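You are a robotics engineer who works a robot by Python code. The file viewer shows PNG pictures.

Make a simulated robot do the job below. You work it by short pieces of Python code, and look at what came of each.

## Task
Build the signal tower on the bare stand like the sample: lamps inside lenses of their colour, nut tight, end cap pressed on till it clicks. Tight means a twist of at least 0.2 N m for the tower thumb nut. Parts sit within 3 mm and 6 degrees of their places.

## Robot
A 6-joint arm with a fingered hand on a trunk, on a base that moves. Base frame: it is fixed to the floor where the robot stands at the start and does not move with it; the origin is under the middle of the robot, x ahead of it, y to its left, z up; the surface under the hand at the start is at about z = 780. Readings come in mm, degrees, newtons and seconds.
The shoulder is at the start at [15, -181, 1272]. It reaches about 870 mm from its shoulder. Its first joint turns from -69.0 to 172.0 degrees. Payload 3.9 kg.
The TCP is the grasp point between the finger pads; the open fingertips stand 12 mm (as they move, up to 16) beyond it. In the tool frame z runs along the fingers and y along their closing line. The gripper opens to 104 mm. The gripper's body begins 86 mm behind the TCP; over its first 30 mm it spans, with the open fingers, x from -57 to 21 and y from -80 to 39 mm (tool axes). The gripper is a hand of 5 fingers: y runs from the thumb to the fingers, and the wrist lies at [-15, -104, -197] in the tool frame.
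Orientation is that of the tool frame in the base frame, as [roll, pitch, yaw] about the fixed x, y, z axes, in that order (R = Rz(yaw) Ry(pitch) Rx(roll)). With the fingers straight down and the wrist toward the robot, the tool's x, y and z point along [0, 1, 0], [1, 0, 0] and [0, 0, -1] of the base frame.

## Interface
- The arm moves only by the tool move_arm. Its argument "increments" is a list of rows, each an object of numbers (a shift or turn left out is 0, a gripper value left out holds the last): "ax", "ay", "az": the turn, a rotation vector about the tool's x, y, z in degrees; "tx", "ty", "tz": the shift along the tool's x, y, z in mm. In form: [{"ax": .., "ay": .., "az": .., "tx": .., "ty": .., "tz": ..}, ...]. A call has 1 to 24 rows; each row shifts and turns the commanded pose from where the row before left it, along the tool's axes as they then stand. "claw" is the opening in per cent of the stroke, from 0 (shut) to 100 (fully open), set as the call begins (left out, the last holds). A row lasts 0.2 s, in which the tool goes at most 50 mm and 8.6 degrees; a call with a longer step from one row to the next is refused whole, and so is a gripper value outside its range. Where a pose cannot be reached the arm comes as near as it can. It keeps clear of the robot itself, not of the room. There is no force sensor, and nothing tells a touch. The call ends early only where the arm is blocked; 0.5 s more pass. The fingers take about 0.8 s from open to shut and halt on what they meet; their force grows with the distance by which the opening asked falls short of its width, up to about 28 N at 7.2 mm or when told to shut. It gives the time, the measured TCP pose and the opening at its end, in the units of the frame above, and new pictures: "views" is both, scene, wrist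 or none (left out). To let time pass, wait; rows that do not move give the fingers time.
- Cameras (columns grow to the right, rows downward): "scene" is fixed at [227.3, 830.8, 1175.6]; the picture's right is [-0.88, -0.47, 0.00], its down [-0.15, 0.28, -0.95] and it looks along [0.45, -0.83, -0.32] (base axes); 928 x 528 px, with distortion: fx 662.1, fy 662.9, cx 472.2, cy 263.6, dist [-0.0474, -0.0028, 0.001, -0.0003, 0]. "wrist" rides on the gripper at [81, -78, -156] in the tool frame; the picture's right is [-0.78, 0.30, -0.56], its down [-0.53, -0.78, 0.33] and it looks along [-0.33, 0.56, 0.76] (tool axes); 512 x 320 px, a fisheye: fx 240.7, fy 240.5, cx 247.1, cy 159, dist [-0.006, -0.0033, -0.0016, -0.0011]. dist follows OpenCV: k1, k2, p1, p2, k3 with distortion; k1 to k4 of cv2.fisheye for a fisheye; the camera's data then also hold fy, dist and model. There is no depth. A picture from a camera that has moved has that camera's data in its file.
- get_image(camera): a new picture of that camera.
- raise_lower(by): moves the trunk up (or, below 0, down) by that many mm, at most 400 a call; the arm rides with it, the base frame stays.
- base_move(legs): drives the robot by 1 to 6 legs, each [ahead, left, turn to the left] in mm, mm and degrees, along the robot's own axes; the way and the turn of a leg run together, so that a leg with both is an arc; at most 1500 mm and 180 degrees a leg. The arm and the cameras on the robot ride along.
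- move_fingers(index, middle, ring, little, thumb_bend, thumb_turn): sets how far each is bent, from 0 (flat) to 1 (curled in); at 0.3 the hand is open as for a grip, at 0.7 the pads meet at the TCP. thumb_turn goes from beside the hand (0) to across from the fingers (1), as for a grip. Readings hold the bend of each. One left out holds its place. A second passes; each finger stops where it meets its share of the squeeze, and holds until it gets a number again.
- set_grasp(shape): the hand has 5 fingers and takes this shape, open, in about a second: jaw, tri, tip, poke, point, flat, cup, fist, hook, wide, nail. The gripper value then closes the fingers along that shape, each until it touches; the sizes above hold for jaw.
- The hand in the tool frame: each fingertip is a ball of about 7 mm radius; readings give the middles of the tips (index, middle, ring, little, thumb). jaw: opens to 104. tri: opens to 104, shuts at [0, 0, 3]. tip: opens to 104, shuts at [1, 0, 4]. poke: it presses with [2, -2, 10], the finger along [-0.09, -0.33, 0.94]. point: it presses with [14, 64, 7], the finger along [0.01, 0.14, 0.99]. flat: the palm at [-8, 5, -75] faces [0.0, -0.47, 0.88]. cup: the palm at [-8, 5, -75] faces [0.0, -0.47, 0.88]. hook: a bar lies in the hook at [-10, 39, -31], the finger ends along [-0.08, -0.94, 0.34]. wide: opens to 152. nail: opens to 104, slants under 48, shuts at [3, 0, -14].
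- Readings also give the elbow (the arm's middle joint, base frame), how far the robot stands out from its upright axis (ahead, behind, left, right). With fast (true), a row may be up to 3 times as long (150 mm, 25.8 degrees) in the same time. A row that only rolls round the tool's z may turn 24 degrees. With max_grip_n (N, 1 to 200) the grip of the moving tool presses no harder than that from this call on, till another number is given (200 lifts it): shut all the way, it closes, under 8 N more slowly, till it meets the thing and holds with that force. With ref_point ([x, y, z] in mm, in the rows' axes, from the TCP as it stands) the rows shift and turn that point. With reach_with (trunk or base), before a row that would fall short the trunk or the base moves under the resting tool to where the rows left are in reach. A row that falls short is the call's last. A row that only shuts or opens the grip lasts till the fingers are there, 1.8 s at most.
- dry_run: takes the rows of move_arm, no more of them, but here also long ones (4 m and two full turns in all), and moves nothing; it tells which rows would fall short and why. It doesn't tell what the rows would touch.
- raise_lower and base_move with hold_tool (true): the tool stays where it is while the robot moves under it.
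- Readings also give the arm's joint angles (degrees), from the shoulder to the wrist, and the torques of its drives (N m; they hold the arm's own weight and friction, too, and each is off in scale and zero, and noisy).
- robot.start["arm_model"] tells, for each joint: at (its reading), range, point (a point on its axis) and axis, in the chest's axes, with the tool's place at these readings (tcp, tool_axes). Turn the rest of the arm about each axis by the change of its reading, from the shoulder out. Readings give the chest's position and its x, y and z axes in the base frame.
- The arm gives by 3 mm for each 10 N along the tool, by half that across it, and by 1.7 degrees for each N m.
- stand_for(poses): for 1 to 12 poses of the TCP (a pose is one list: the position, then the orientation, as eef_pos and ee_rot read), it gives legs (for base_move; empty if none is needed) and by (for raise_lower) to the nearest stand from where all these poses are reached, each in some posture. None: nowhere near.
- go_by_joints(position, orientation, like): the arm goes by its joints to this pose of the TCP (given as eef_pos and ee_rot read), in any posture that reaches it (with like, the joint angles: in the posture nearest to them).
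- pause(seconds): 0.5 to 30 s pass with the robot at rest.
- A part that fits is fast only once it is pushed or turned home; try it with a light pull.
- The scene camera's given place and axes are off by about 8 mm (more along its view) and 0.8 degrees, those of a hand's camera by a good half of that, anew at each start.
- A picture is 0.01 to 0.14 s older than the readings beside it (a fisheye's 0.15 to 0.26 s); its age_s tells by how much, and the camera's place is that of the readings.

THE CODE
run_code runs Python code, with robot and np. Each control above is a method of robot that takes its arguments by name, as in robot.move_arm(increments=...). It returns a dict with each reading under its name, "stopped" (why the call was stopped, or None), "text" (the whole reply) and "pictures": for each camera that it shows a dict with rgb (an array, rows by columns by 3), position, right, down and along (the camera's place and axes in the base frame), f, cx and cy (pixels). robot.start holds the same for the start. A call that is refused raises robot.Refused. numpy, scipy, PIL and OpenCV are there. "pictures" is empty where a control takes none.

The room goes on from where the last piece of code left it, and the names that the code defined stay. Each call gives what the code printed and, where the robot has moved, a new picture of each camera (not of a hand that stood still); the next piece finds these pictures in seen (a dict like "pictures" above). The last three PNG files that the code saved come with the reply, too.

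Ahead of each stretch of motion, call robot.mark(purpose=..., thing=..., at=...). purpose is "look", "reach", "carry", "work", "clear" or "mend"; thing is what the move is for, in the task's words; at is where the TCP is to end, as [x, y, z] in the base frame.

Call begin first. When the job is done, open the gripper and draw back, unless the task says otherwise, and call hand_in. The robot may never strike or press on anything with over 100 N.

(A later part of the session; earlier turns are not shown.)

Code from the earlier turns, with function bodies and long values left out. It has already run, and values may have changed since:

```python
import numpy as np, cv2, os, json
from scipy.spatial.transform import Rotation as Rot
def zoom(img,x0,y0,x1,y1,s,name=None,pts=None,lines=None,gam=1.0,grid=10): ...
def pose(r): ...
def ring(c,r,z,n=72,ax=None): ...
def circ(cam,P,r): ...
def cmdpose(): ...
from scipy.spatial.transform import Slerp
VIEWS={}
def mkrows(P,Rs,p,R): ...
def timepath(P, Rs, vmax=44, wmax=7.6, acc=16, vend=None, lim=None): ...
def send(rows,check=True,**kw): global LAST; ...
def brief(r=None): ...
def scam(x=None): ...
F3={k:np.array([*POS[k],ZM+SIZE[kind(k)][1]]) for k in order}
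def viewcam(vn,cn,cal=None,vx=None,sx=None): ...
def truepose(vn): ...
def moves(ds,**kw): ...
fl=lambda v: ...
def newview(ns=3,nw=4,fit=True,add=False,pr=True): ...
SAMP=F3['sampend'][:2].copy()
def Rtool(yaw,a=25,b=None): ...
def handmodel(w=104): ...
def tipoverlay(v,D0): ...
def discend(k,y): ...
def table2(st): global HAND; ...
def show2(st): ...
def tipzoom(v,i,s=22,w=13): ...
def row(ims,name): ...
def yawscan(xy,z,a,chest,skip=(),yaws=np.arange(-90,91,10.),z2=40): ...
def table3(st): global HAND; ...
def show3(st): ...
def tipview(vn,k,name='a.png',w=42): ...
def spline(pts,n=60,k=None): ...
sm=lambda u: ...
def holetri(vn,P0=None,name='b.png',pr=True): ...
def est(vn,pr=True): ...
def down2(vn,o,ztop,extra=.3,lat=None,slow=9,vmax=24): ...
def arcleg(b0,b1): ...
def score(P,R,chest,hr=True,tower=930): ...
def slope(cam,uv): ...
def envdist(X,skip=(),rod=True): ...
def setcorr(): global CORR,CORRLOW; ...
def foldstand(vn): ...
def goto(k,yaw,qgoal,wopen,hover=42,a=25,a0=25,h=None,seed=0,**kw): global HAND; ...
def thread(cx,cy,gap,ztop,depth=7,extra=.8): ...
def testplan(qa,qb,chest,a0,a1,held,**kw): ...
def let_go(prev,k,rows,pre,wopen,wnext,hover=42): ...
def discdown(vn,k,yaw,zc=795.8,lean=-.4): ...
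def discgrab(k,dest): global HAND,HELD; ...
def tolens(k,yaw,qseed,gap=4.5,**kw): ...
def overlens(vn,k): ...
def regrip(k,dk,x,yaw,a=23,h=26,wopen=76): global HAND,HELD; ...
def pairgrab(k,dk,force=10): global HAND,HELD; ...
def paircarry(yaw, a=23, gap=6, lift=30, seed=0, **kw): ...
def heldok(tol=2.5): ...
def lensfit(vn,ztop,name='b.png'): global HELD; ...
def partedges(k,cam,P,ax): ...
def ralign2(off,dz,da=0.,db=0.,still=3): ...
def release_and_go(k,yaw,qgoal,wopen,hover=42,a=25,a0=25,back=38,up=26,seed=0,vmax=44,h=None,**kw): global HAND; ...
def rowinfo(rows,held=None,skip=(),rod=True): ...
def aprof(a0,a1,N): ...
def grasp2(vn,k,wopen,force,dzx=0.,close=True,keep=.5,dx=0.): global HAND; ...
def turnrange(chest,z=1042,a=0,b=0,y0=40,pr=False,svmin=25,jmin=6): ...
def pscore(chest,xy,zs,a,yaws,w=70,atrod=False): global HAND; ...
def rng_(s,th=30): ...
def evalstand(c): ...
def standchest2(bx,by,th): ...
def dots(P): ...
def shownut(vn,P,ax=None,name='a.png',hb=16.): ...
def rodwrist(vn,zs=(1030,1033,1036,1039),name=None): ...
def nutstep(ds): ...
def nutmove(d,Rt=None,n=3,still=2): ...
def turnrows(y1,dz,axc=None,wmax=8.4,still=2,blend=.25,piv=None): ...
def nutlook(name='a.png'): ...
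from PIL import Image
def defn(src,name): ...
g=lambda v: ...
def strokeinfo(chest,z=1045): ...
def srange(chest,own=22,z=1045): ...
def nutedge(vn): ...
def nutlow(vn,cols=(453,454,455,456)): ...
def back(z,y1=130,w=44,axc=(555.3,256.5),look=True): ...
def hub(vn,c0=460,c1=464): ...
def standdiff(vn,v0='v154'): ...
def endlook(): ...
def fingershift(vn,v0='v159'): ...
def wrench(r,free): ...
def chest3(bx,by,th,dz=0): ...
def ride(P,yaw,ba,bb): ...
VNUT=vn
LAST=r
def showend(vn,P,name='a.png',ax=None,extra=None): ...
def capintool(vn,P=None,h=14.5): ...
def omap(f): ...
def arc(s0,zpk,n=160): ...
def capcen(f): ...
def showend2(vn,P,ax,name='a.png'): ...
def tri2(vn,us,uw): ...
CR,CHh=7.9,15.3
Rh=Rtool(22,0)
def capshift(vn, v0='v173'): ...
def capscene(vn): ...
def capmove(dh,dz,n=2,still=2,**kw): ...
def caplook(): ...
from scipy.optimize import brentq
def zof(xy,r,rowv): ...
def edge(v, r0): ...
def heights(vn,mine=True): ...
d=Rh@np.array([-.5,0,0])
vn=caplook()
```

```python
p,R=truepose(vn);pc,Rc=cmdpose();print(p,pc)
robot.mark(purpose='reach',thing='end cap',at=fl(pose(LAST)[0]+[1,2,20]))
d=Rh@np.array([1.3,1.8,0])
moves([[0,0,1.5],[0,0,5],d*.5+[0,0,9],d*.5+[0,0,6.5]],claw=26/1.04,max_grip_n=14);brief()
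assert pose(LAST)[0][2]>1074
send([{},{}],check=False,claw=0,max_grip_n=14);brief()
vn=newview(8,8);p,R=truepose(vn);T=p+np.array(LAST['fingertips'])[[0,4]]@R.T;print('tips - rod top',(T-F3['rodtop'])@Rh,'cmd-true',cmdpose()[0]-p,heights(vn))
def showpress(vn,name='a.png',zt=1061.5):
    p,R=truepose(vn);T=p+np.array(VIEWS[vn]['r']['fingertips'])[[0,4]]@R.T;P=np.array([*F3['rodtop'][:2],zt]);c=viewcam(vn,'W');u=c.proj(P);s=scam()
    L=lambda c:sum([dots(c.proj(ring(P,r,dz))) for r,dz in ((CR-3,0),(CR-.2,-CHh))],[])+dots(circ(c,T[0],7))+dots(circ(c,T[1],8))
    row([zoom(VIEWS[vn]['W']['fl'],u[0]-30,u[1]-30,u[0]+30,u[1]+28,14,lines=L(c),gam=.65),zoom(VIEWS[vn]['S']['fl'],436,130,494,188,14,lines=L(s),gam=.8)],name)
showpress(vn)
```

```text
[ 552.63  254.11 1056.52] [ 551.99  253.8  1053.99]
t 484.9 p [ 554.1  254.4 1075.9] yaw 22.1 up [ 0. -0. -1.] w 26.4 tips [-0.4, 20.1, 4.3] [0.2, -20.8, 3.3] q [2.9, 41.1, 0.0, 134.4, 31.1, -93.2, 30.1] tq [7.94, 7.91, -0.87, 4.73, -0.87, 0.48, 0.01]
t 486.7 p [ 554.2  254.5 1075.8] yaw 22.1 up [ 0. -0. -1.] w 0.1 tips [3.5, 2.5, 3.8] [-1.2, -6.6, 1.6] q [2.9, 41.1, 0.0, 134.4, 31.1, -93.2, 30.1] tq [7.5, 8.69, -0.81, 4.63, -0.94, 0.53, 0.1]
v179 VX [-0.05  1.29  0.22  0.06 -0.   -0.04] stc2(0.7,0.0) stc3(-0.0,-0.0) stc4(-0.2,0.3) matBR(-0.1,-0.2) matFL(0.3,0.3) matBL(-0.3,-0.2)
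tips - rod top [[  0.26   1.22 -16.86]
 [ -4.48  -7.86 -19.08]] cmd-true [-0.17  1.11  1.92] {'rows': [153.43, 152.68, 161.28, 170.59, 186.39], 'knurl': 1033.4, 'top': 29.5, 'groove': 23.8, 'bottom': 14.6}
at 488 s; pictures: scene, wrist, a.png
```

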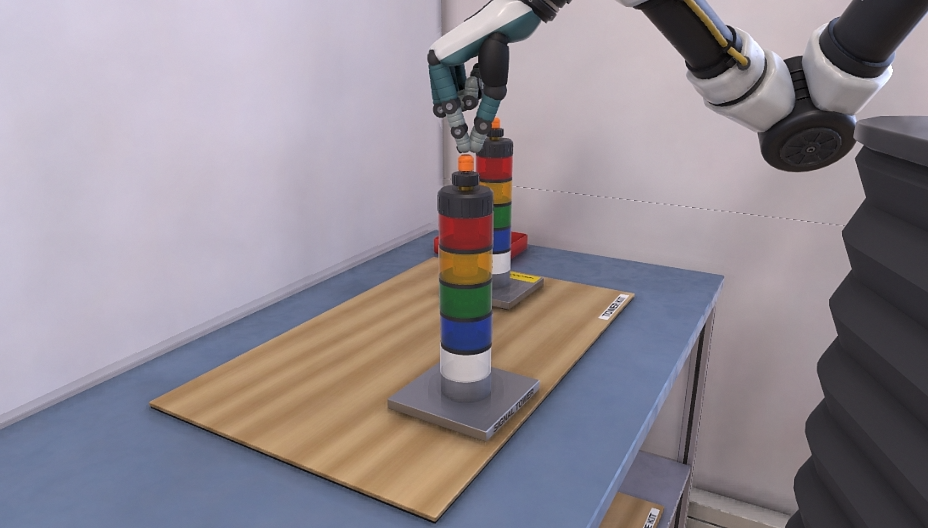

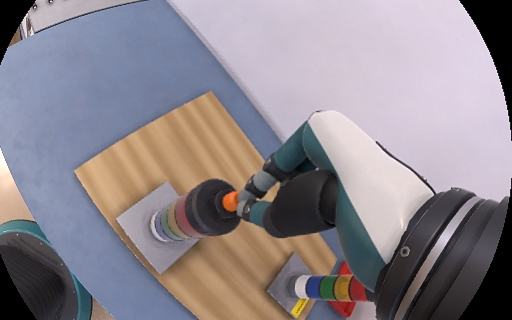

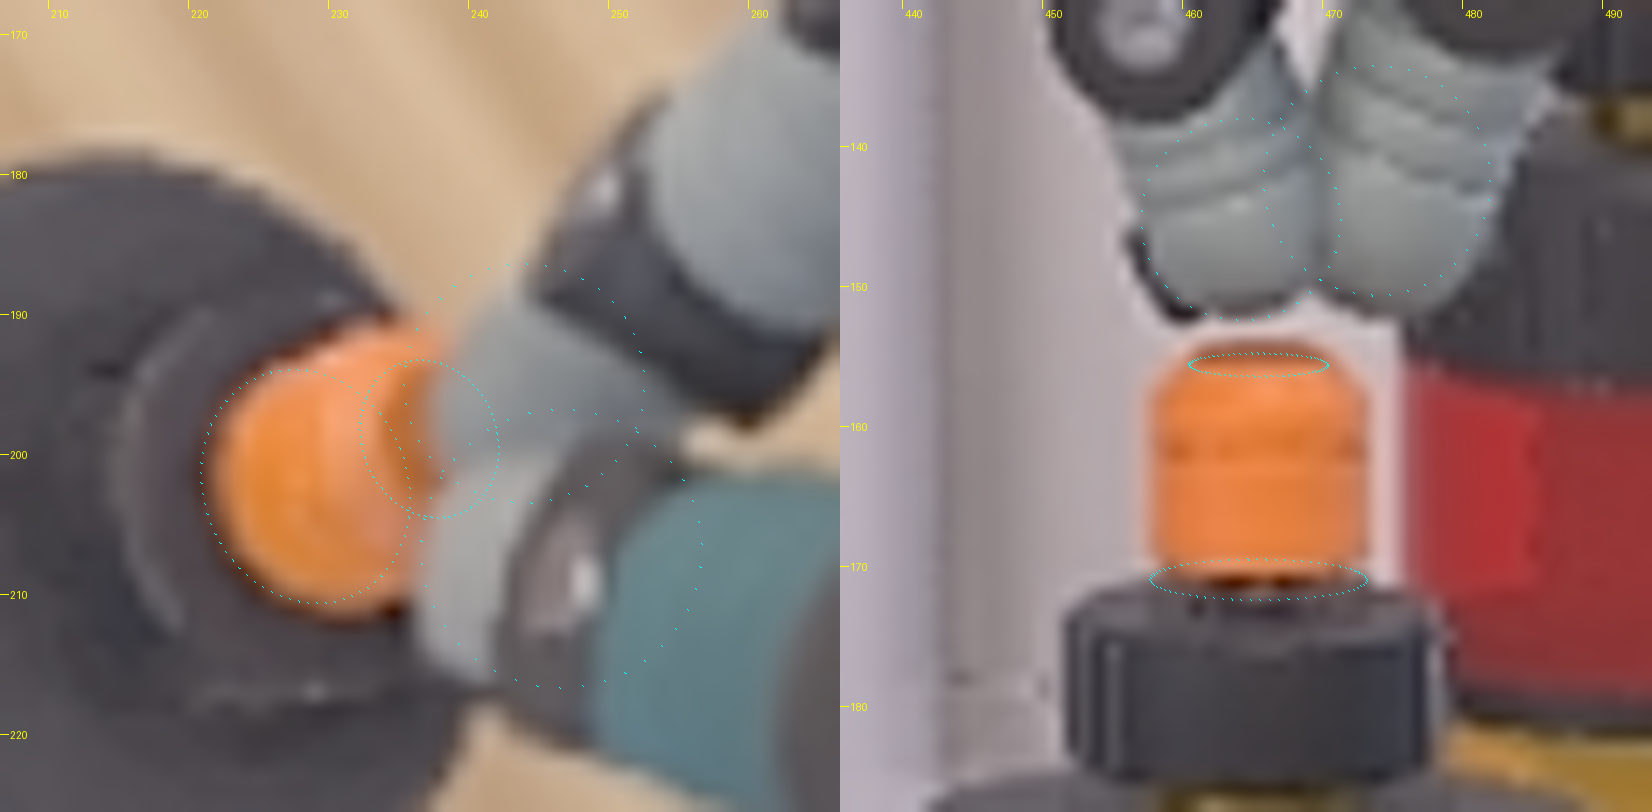

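```python
d=Rh@np.array([1.4,2.3,0]);TQF=[7.6,8.2,0,4.75,-.93,.5,.06]
robot.mark(purpose='work',thing='end cap',at=fl(pose(LAST)[0]+d-[0,0,6]))
moves([d*.7,d*.3+[0,0,-1.5],[0,0,-2.5],[0,0,-2.5],[0,0,-2.5],[0,0,-2],[0,0,0],[0,0,0]]);brief()
def presslook():
    vn=newview(8,6);p,R=truepose(vn);T=p+np.array(LAST['fingertips'])[[0,4]]@R.T;print('tips - rod top',((T-F3['rodtop'])@Rh).round(1).tolist(),'cmd-true',cmdpose()[0]-p,heights(vn),'wrench',wrench(LAST,TQF)[0],'stand',standdiff(vn,'v179'));showpress(vn);return vn
vn=presslook()
```

```text
t 489.4 p [ 556.8  256.2 1072.2] yaw 22.2 up [-0.    0.01 -1.  ] w 0.1 tips [1.8, 1.9, 4.1] [-2.9, -5.8, 2.0] q [3.5, 38.0, 0.0, 133.3, 28.7, -93.5, 27.7] tq [3.32, 5.52, -0.92, 1.98, 0.4, -0.64, -0.06]
v180 VX [ 0.79  0.6   0.05  0.04 -0.04 -0.01] stc2(0.5,0.0) stc3(-0.2,0.0) stc4(-0.3,0.3) matBR(-0.0,-0.0) matFL(0.3,0.3) matBL(-0.2,-0.3)
tips - rod top [[1.0, 3.4, -11.8], [-3.7, -4.3, -13.8]] cmd-true [-1.21  0.15 -5.92] {'rows': [154.35, 156.51, 163.04, 172.17, 186.37], 'knurl': 1033.4, 'top': 28.6, 'groove': 22.0, 'bottom': 13.1} wrench [ 1.28 -1.23 10.89  0.   -0.   -0.09] stand [-0.08  0.05 -0.14  0.11  0.01 -0.02]
at 489 s; pictures: scene, wrist, a.png
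```

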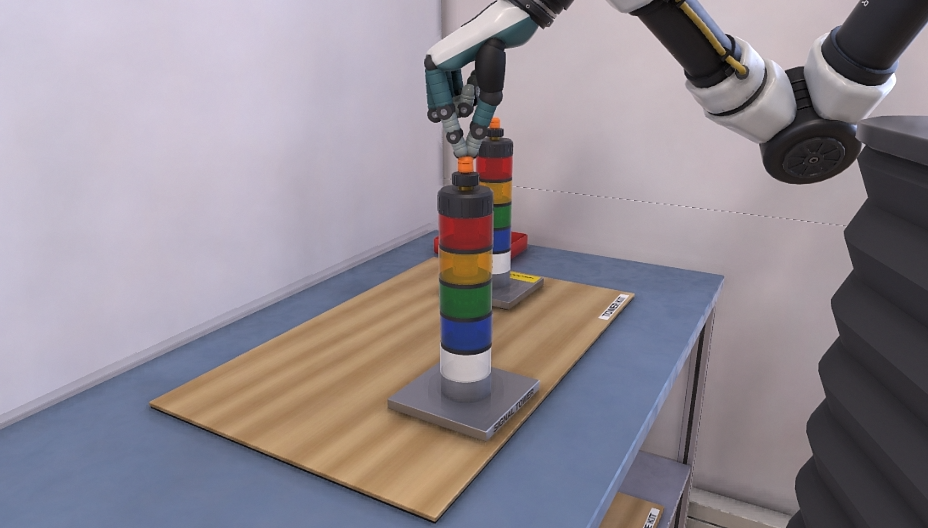

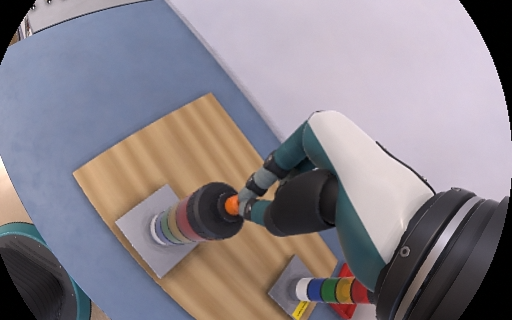

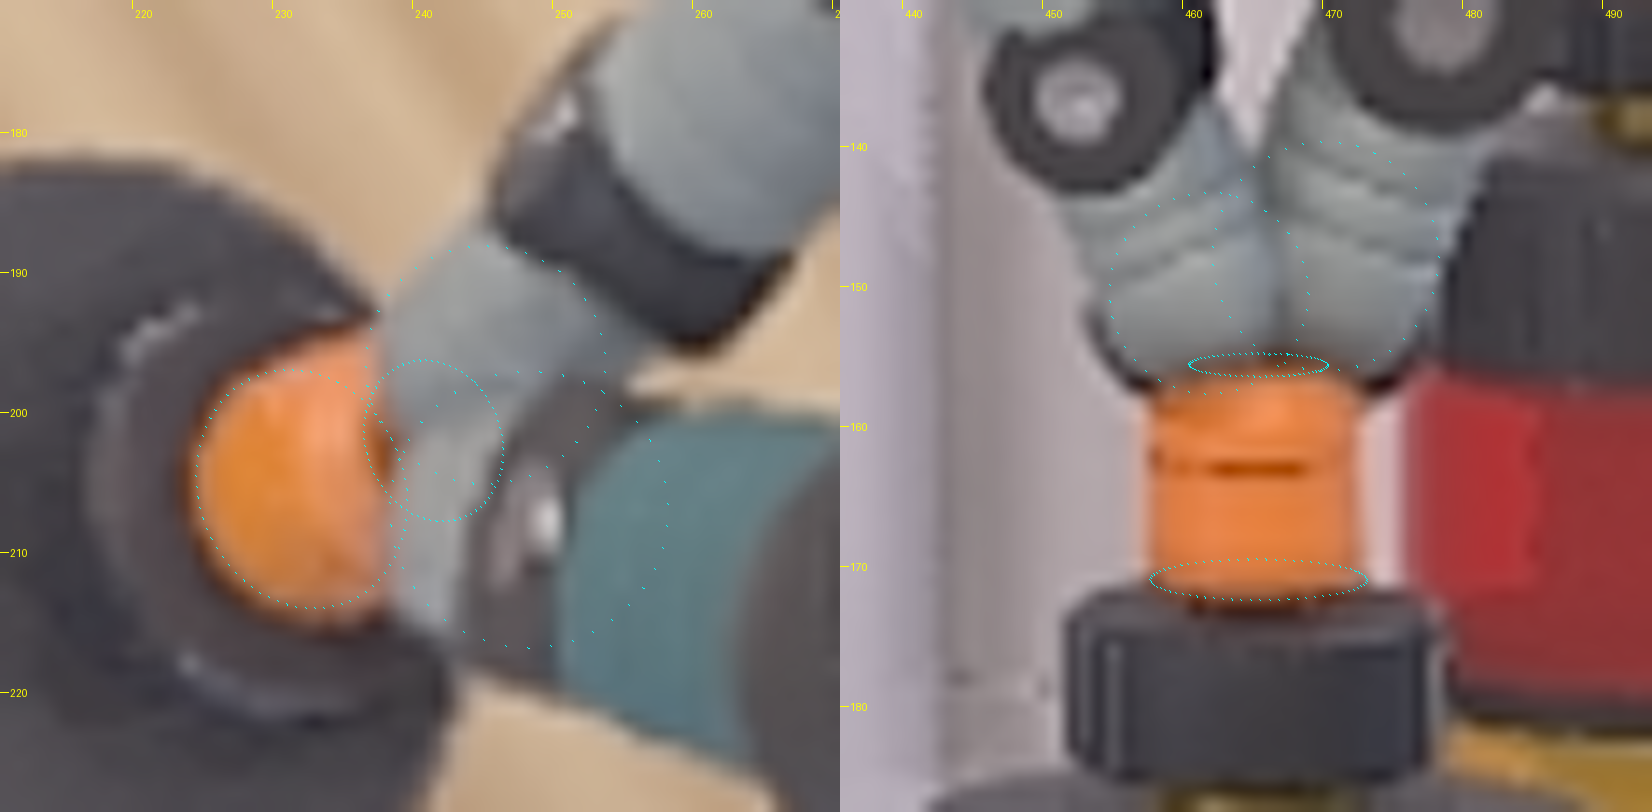

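```python
moves([[0,0,-1.4],[0,0,-1.4],[0,0,-1.2],[0,0,0],[0,0,0]]);brief()
vn=presslook()
```

```text
t 490.5 p [ 556.8  256.4 1072. ] yaw 22.2 up [-0.    0.02 -1.  ] w 0.1 tips [1.8, 1.9, 4.1] [-2.9, -5.8, 2.0] q [3.2, 38.0, 0.0, 133.3, 28.4, -92.9, 27.7] tq [-1.1, 4.87, -0.96, 0.01, 1.35, -1.33, -0.03]
v181 VX [ 0.41  1.94  0.16  0.06 -0.03 -0.02] stc2(0.6,0.0) stc3(-0.1,-0.0) stc4(-0.1,0.5) matBR(-0.2,-0.1) matFL(0.3,0.4) matBL(-0.2,-0.3)
tips - rod top [[0.6, 3.7, -11.8], [-4.1, -4.0, -13.8]] cmd-true [-1.6   0.43 -9.97] {'rows': [154.45, 156.59, 163.04, 172.2, 186.37], 'knurl': 1033.4, 'top': 28.5, 'groove': 22.0, 'bottom': 13.0} wrench [ 2.52 -1.53 19.06 -0.    0.   -0.03] stand [-0.08  0.07 -0.15  0.11  0.02 -0.01]
at 491 s; pictures: scene, wrist, a.png
```

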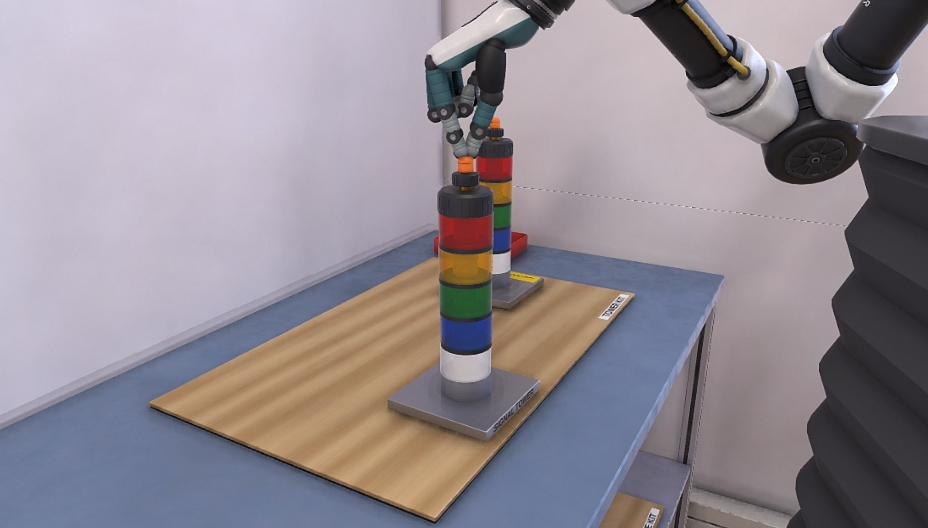

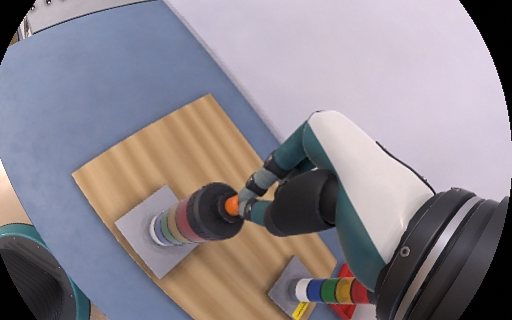

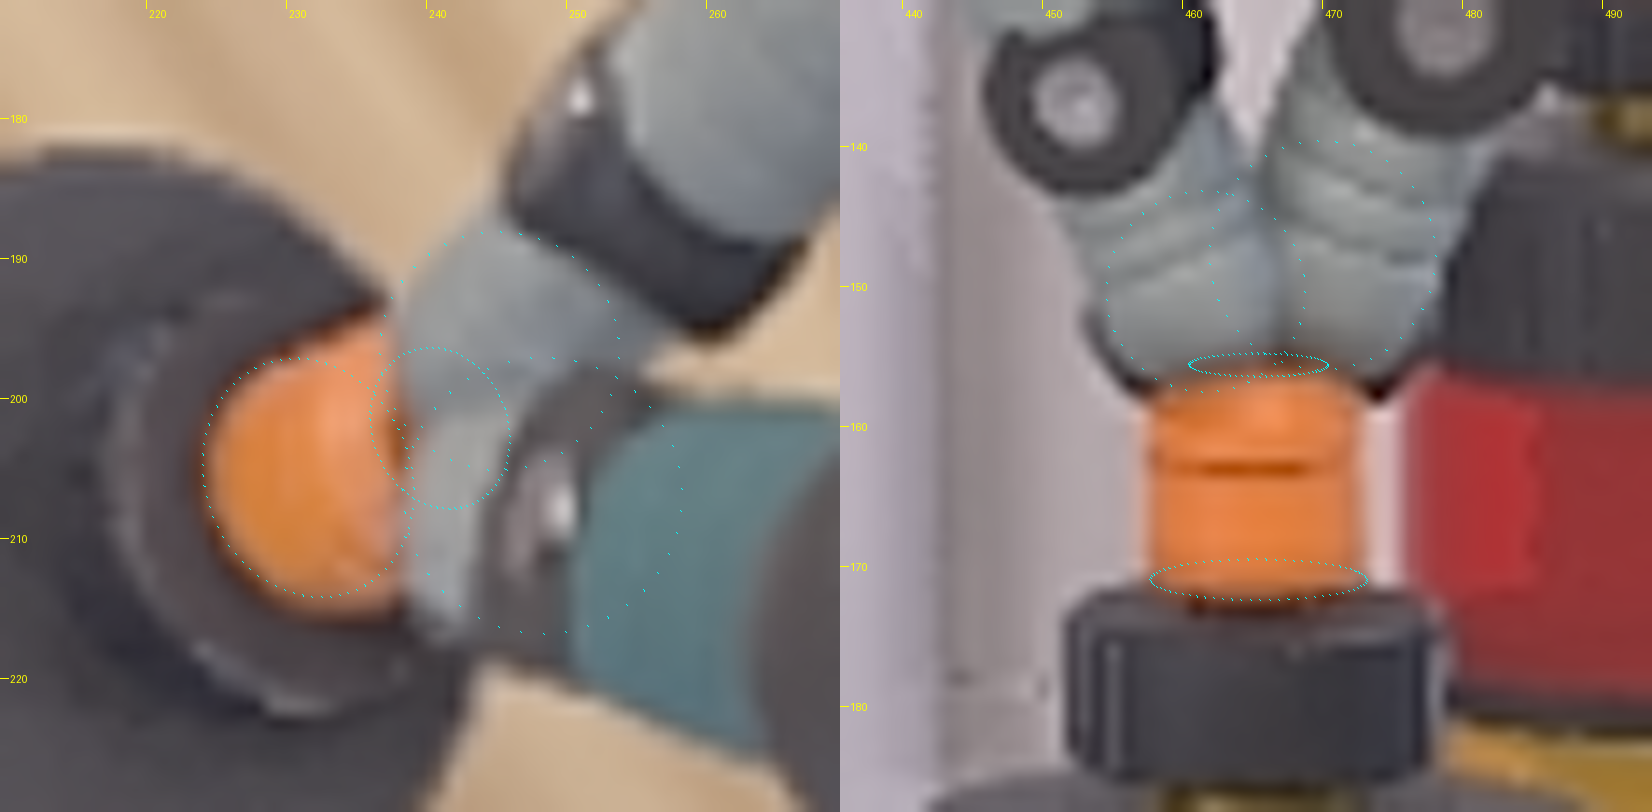

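```python
s=scam()
def prof(vn,xy,r,zs,off=0.,w=2.):
    d=s.pos[:2]-np.array(xy);d/=np.linalg.norm(d);n=np.array([-d[1],d[0]]);out=[]
    for o in np.linspace(off-w,off+w,5):
        X=np.array([[*(np.array(xy)+d*np.sign(r)*np.sqrt(max(r*r-o*o,0))+n*o),z] for z in zs]);uv=s.proj(X).astype(np.float32);out.append(cv2.remap(VIEWS[vn]['S']['fl'],uv[None,:,0],uv[None,:,1],cv2.INTER_CUBIC)[0])
    return np.mean(out,0)
# rectified views of both tower tops at the same scale
def rect(vn,xy,z0=990,z1=1070,W=32,k=10):
    d=s.pos[:2]-np.array(xy);d/=np.linalg.norm(d);n=np.array([-d[1],d[0]]);o,z=np.meshgrid(np.arange(-W,W,1/k),np.arange(z1,z0,-1/k))
    X=np.stack([xy[0]+n[0]*o,xy[1]+n[1]*o,z],-1).reshape(-1,3);uv=s.proj(X).astype(np.float32).reshape(*o.shape,2);im=cv2.remap(VIEWS[vn]['S']['fl'],uv[...,0],uv[...,1],cv2.INTER_CUBIC)
    im=(np.clip(im/255,0,1)**.6*255).astype(np.uint8).copy()
    for zz in range(z0,z1,5):y=int((z1-zz)*k);cv2.line(im,(0,y),(25,y),(255,255,0),1);cv2.putText(im,str(zz),(27,y+4),0,.4,(255,255,0))
    return Image.fromarray(im)
SAMP2=np.array(SAMP)+np.array([-.88,-.47])*-.9
row([rect(VNUT,SAMP2),rect(vn,F3['rodtop'][:2]),rect('v179',F3['rodtop'][:2])],'a.png')
zs=np.arange(800,1012,.25)
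for nm,xy,v in (('sample',SAMP2,VNUT),('mine',F3['rodtop'][:2],vn)):
    P=prof(v,xy,28,zs,off=12 if nm=='sample' else 0);g=np.linalg.norm(np.gradient(P,axis=0),axis=1);from scipy.signal import find_peaks;pk=find_peaks(g,height=2.,distance=8)[0];print(nm,zs[pk])
```

```text
sample [ 802.    823.75  826.    829.    855.    858.75  862.5   895.75  900.    932.75  935.25  937.5   954.75  967.    969.75  974.25 1004.25 1007.  ]
mine [ 825.    827.    855.5   857.5   863.25  865.5   895.    899.5   931.75  936.25  938.75  941.5   944.75  968.5   973.5   975.5  1003.25 1005.25]
at 491 s; pictures: a.png
```

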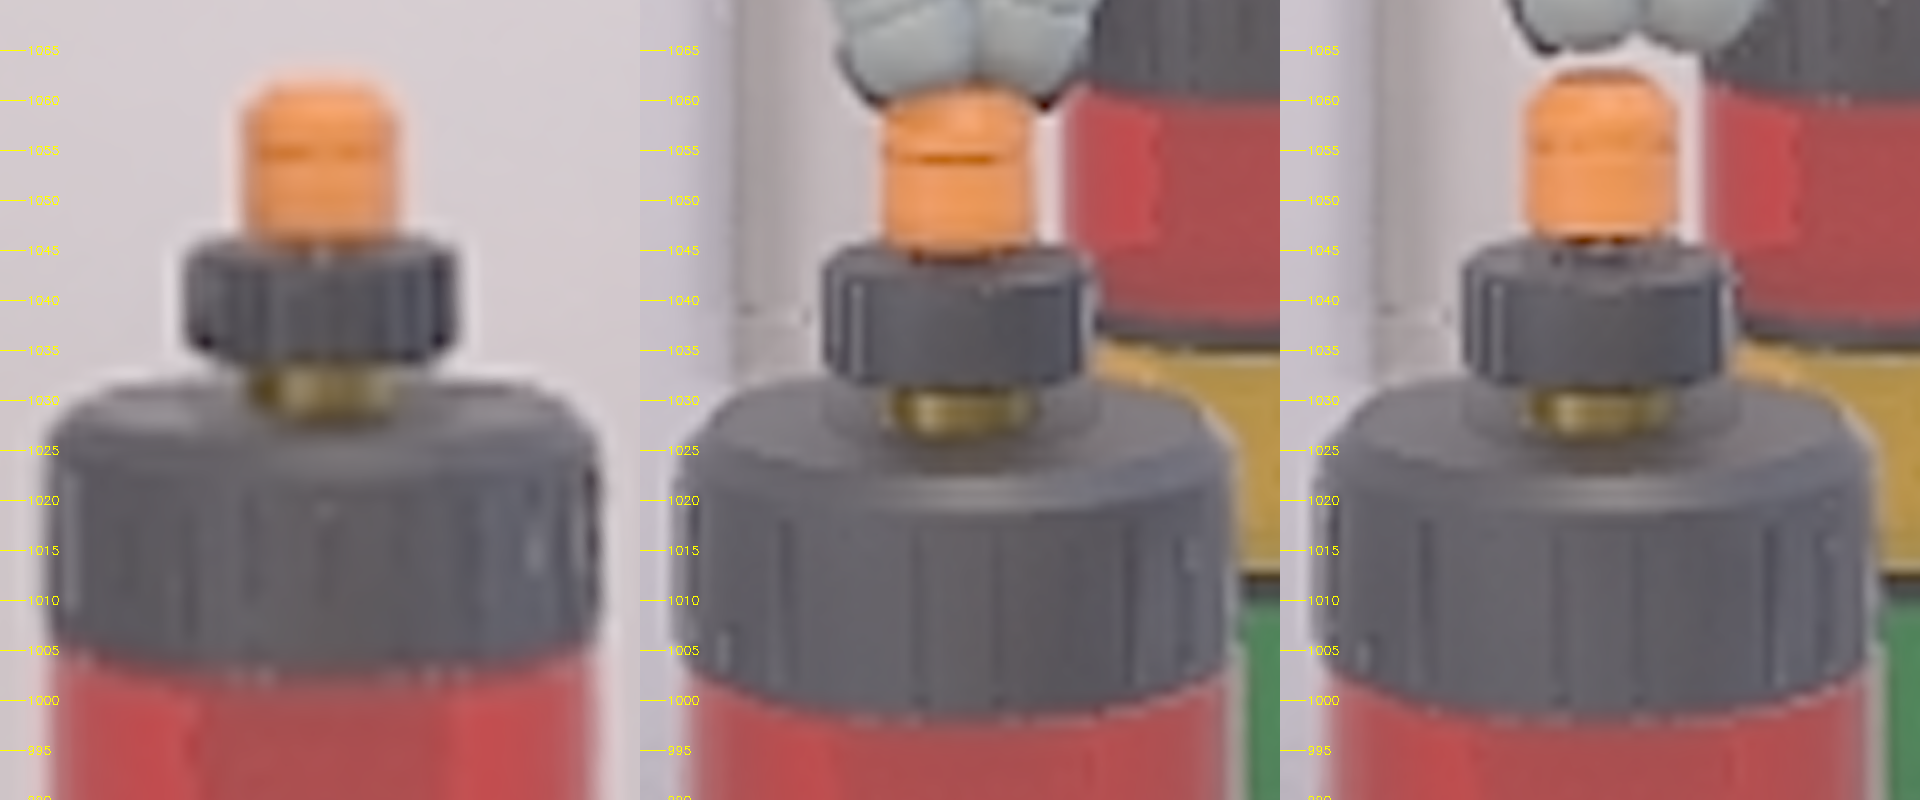

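```python
pc,Rc=cmdpose();print(pc)
robot.mark(purpose='reach',thing='end cap',at=[555,255,1059.5])
d=Rh@np.array([0,-2.0,0])
moves([[0,0,4],[0,0,6],d*.5+[0,0,4.5]]);brief()
vn=newview(6,4);p,R=truepose(vn);print('rod in tool',R.T@(F3['rodtop']-p),'cmd-true',cmdpose()[0]-p,heights(vn))
row([rect(VNUT,SAMP2),rect(vn,F3['rodtop'][:2]),rect('v179',F3['rodtop'][:2])],'a.png')
```

```text
[ 554.81  257.39 1060.81]
t 491.6 p [ 554.3  258.8 1073.7] yaw 22.2 up [ 0. -0. -1.] w 0.1 tips [2.2, 3.6, 4.0] [-2.9, -5.4, 3.1] q [4.2, 37.8, 0.0, 133.7, 29.2, -94.9, 27.8] tq [7.58, 8.4, -1.28, 5.01, -0.86, 0.59, 0.07]
v182 VX [ 0.4   1.53 -0.14  0.08 -0.01 -0.05] stc2(0.6,0.0) stc3(-0.2,0.0) stc4(-0.0,0.4) matBR(-0.0,-0.2) matFL(0.2,0.3) matBL(-0.2,-0.4)
rod in tool [-0.21 -0.66 19.25] cmd-true [-0.92 -0.95  2.  ] {'rows': [155.55, 153.56, 163.03, 171.8, 186.4], 'knurl': 1033.3, 'top': 27.4, 'groove': 22.1, 'bottom': 13.5}
at 492 s; pictures: scene, wrist, a.png
```

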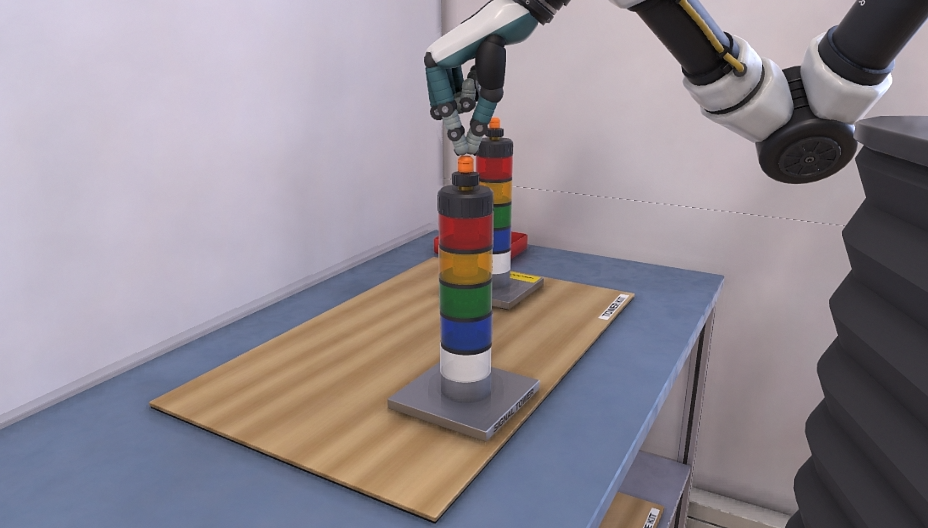

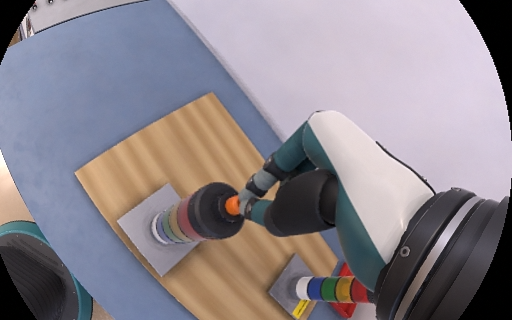

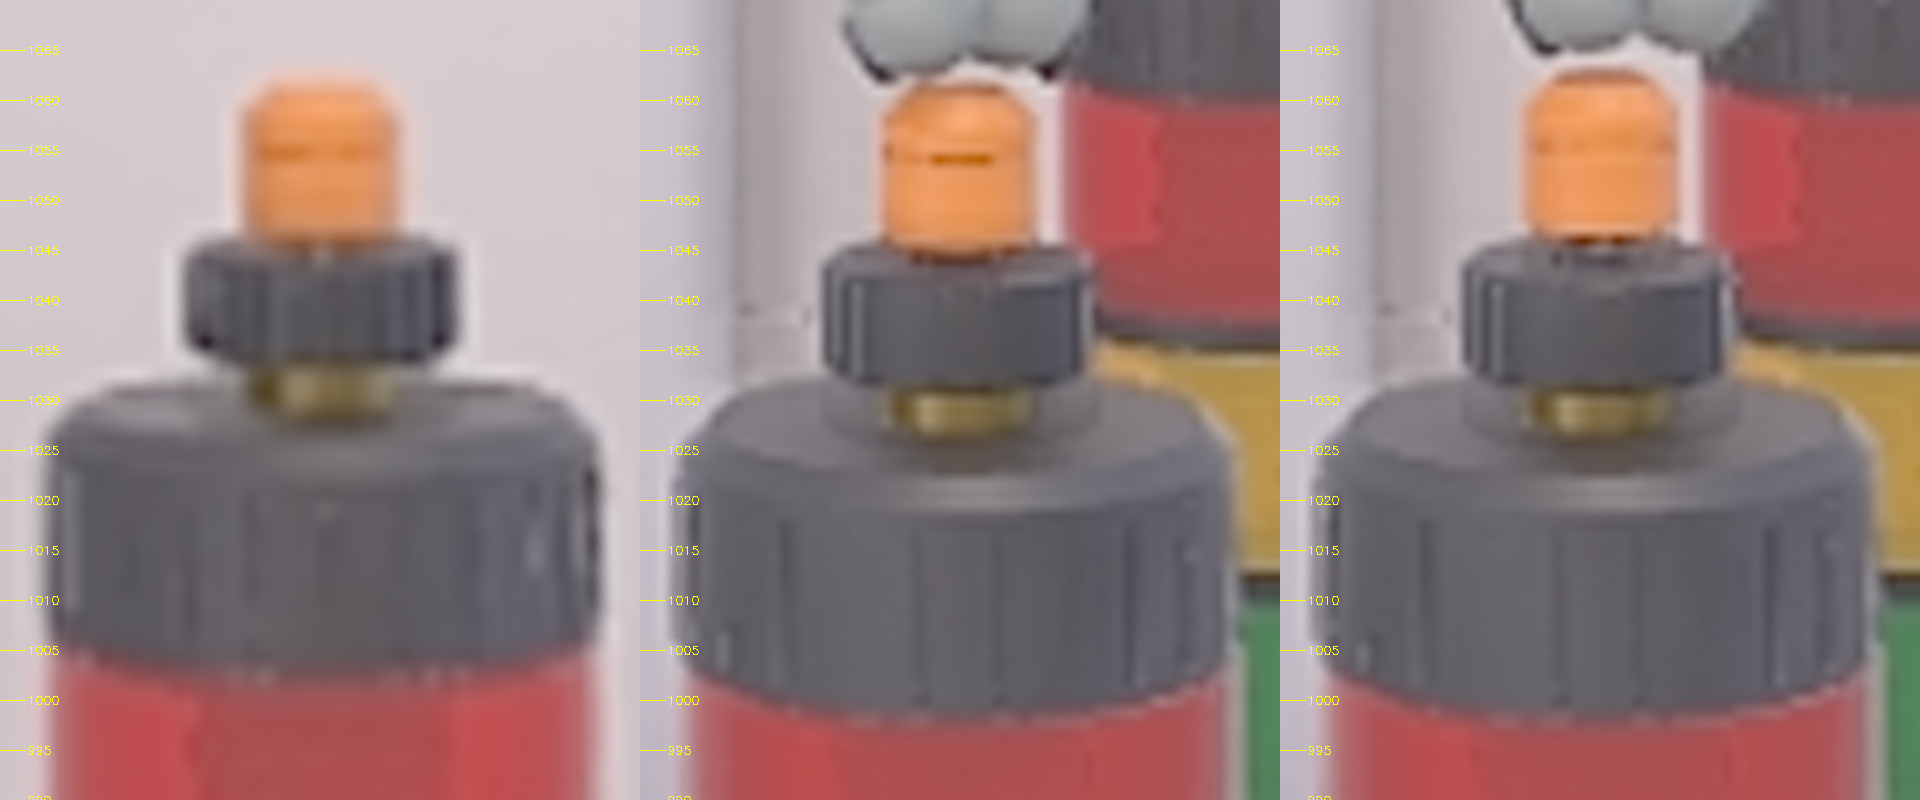

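```python
d=Rh@np.array([-.6,-.8,0])
moves([[0,0,0],d+[0,0,-4],[0,0,-6],[0,0,-4.5],[0,0,-2],[0,0,0]],claw=27/1.04,max_grip_n=2.5);brief()
robot.mark(purpose='work',thing='end cap',at=fl(pose(LAST)[0]+[0,0,3]))
send([{},{},{},{}],check=False,claw=0,max_grip_n=2.5);brief()
va=newview(6,4);pa,R=truepose(va);print('rod in tool',R.T@(F3['rodtop']-pa),'cmd-true',cmdpose()[0]-pa,heights(va))
row([rect('v182',F3['rodtop'][:2],z1=1085),rect(va,F3['rodtop'][:2],z1=1085)],'a.png')
```

```text
t 494.4 p [ 551.9  256.8 1059.4] yaw 22.2 up [ 0. -0. -1.] w 28.0 tips [0.2, 19.4, 3.6] [0.0, -22.1, 3.3] q [1.9, 37.1, 0.0, 133.1, 27.7, -92.6, 27.1] tq [6.88, 8.36, -0.85, 5.35, -0.81, 0.62, 0.08]
t 496.8 p [ 553.7  256.5 1059.1] yaw 22.2 up [ 0. -0. -1.] w 12.9 tips [-0.8, 14.4, 3.7] [-0.3, -12.6, 1.7] q [1.6, 37.6, 0.0, 133.2, 27.9, -92.2, 27.5] tq [6.35, 8.62, -1.05, 4.9, -0.86, 0.09, 0.04]
v183 VX [ 0.7   1.64  0.06  0.09 -0.04 -0.  ] stc2(0.6,0.0) stc3(-0.2,-0.0) stc4(-0.2,0.3) matFL(0.2,0.3) matBL(-0.2,-0.2)
rod in tool [0.02 1.31 3.53] cmd-true [ 0.24 -0.81  0.53] {'rows': [155.35, 155.4, 163.04, 171.78, 186.41], 'knurl': 1033.3, 'top': 27.6, 'groove': 22.1, 'bottom': 13.5}
at 497 s; pictures: scene, wrist, a.png
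```

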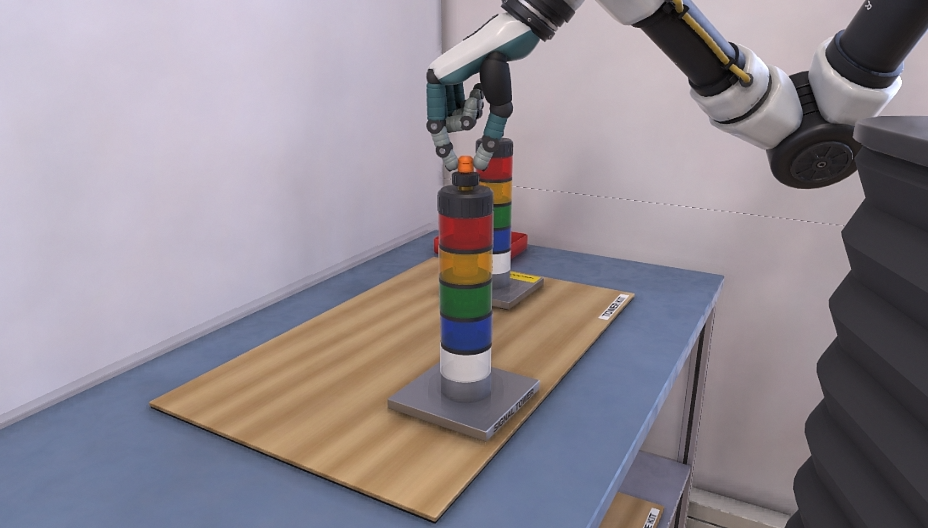

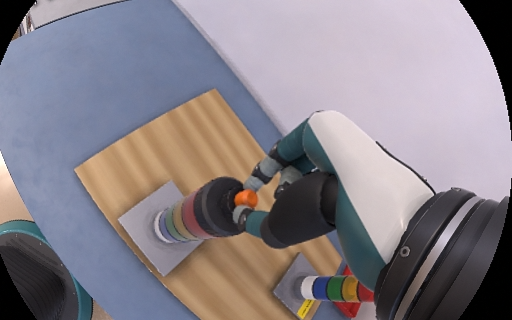

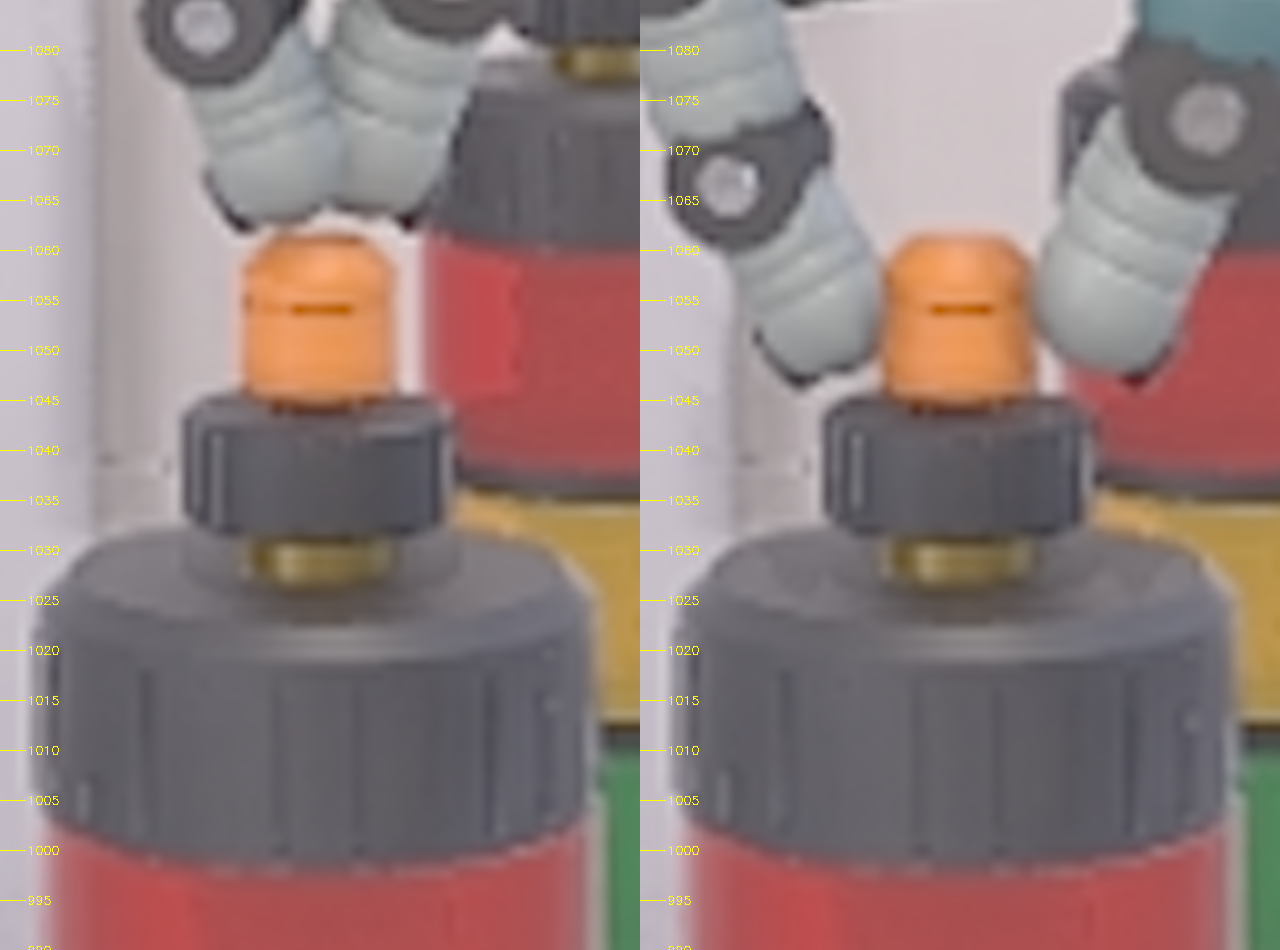

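```python
moves([[0,0,0],[0,0,1.3],[0,0,1.4],[0,0,1.3],[0,0,0]],claw=0,max_grip_n=4);brief()
vb=newview(6,4);pb,R=truepose(vb);print('hand rose',pb[2]-pa[2],'cmd-true',cmdpose()[0]-pb,heights(vb),'wrench',wrench(LAST,[6.9,8.3,0,5.1,-.85,.58,.07])[0])
row([rect(va,F3['rodtop'][:2],z1=1085),rect(vb,F3['rodtop'][:2],z1=1085)],'a.png')
```

```text
t 498.0 p [ 553.7  258.2 1059.9] yaw 22.2 up [ 0. -0. -1.] w 12.0 tips [-0.8, 14.4, 3.7] [0.8, -13.5, 2.9] q [1.9, 38.0, 0.0, 133.3, 28.3, -92.5, 27.8] tq [9.09, 8.31, -0.97, 6.4, -1.35, 0.58, 0.0]
v184 VX [ 0.44  0.72 -0.32  0.04 -0.01 -0.  ] stc2(0.7,-0.0) stc3(-0.2,0.1) stc4(-0.2,0.4) matFL(0.1,0.1) matBL(-0.1,-0.4)
hand rose 1.9581414021645287 cmd-true [0.2  0.19 2.44] {'rows': [155.28, 155.44, 163.02, 171.78, 186.42], 'knurl': 1033.3, 'top': 27.7, 'groove': 22.1, 'bottom': 13.5} wrench [-1.01 -2.15 -5.19  0.   -0.   -0.06]
at 498 s; pictures: scene, wrist, a.png
```

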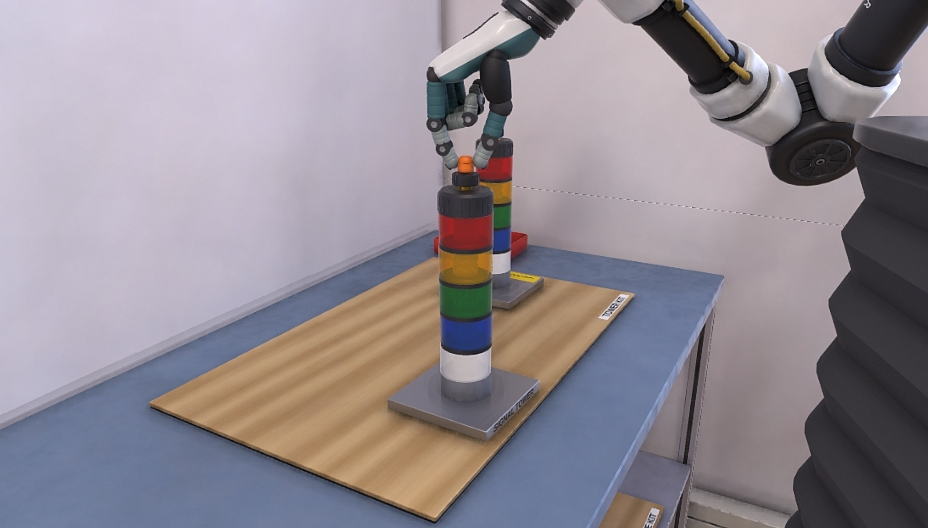

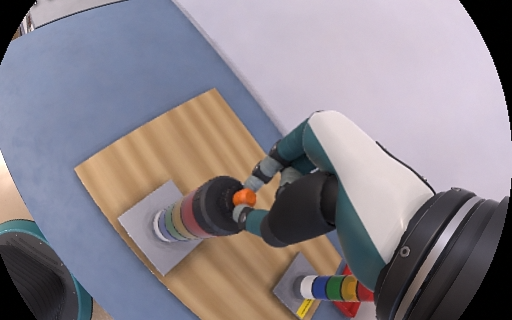

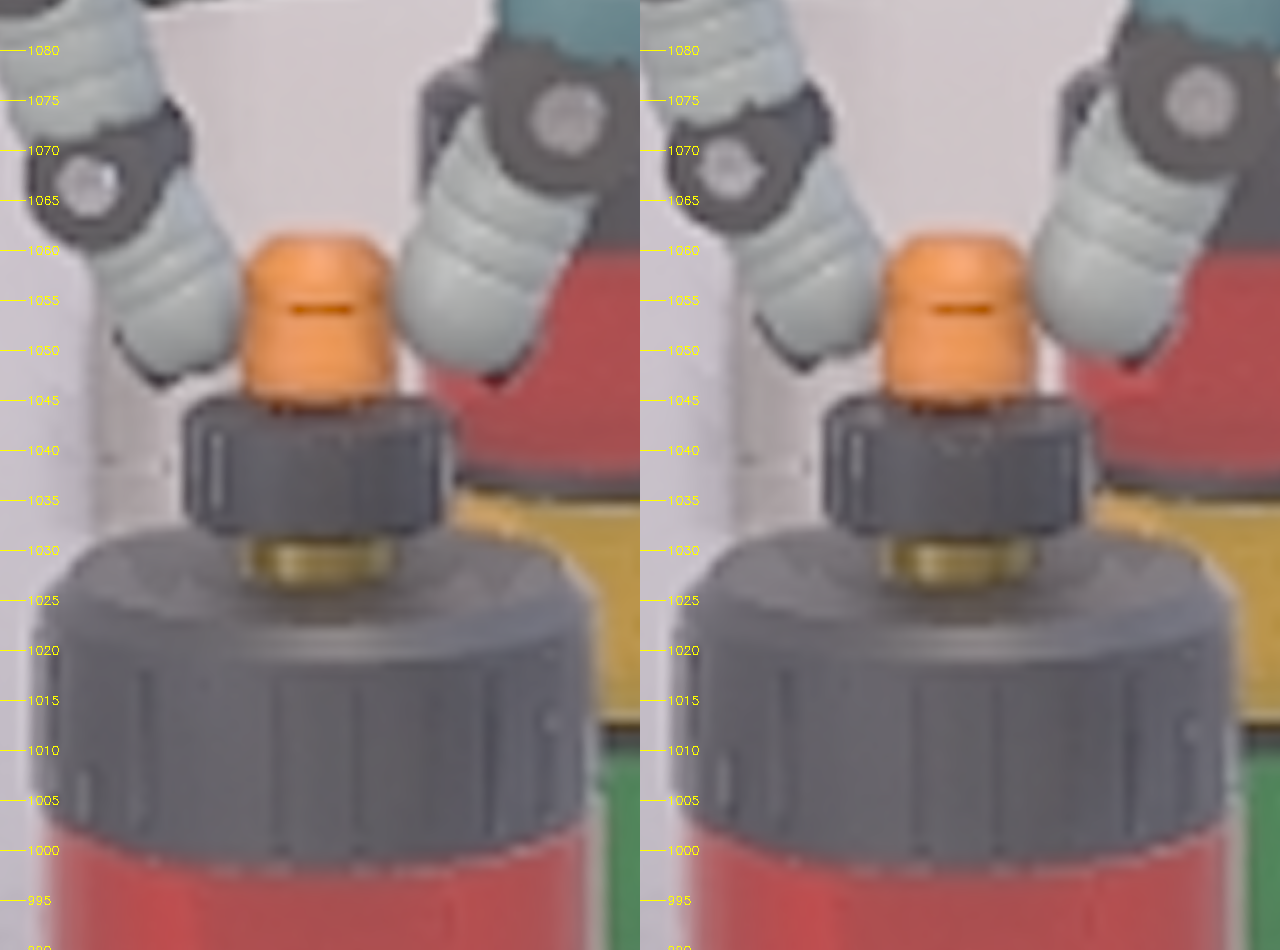

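```python
HELD=None;HAND=handmodel(70);pc,Rc=cmdpose();pt=np.array([535,120,1135.]);Rt=Rtool(14,0)
t=np.linspace(0,1,80);w=sm((t-.2)/.8);P=pc+np.outer(w,[*(pt-pc)[:2],0])+np.outer(np.sin(np.minimum(t/.8,1)*np.pi/2),[0,0,pt[2]-pc[2]])
Rs=Slerp([0,1],Rot.from_matrix([Rc,Rt]))(w).as_matrix();P,Rs=timepath(P,Rs,vmax=40,acc=12);rows=mkrows(P,Rs,pc,Rc)+[{}]*2;rowinfo(rows);print(robot.dry_run(increments=rows)['text'][:200])
```

```text
rows 10 ikerr 114.0 {'arm': 150, 'hand': 31, 'own': 112, 'sv': 12, 'jm': 5, 'L': 103, 'turn': 5} max dq [ 6. 19.  0.  3. 10. 11. 14.]
[ 554.  256. 1071.] 22 [  3.  39.   0. 134.  30. -93.  29.] arm 150(18) hand 30(23) sv 33
[ 554.  256. 1090.] 22 [  5.  42.   0. 135.  32. -96.  31.] arm 167(18) hand 39(23) sv 29
[ 551.  240. 1111.] 21 [ -1.  61.   0. 138.  42. -85.  45.] arm 191(18) hand 53(23) sv 12
[ 547.  208. 1124.] 19 [  3.  61.   0. 139.  48. -91.  45.] arm 203(18) hand 49(23) sv 12
[ 542.  174. 1132.] 17 [  6.  61.   0. 139.  53. -98.  46.] arm 212(18) hand 50(23) sv 13
[ 539.  146. 1135.] 16 [   7.   63.    0.  139.   56. -102.   48.] arm 217(18) hand 53(23) sv 12
[ 536.  128. 1135.] 14 [   7.   64.    0.  139.   59. -103.   49.] arm 219(18) hand 54(23) sv 12
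[ 535.  120. 1135.] 14 [   7.   65.    0.  139.   60. -103.   49.] arm 219(18) hand 55(23) sv 11
would fall short: row 4, 5, 6, 7, 8 (row 4: the arm can't take that pose from this posture; short by 34.0 mm and 2.0 degrees; the last pose is in reach with the trunk moved by -300.0 mm; with reach_wi
at 498 s; pictures: scene, wrist
```

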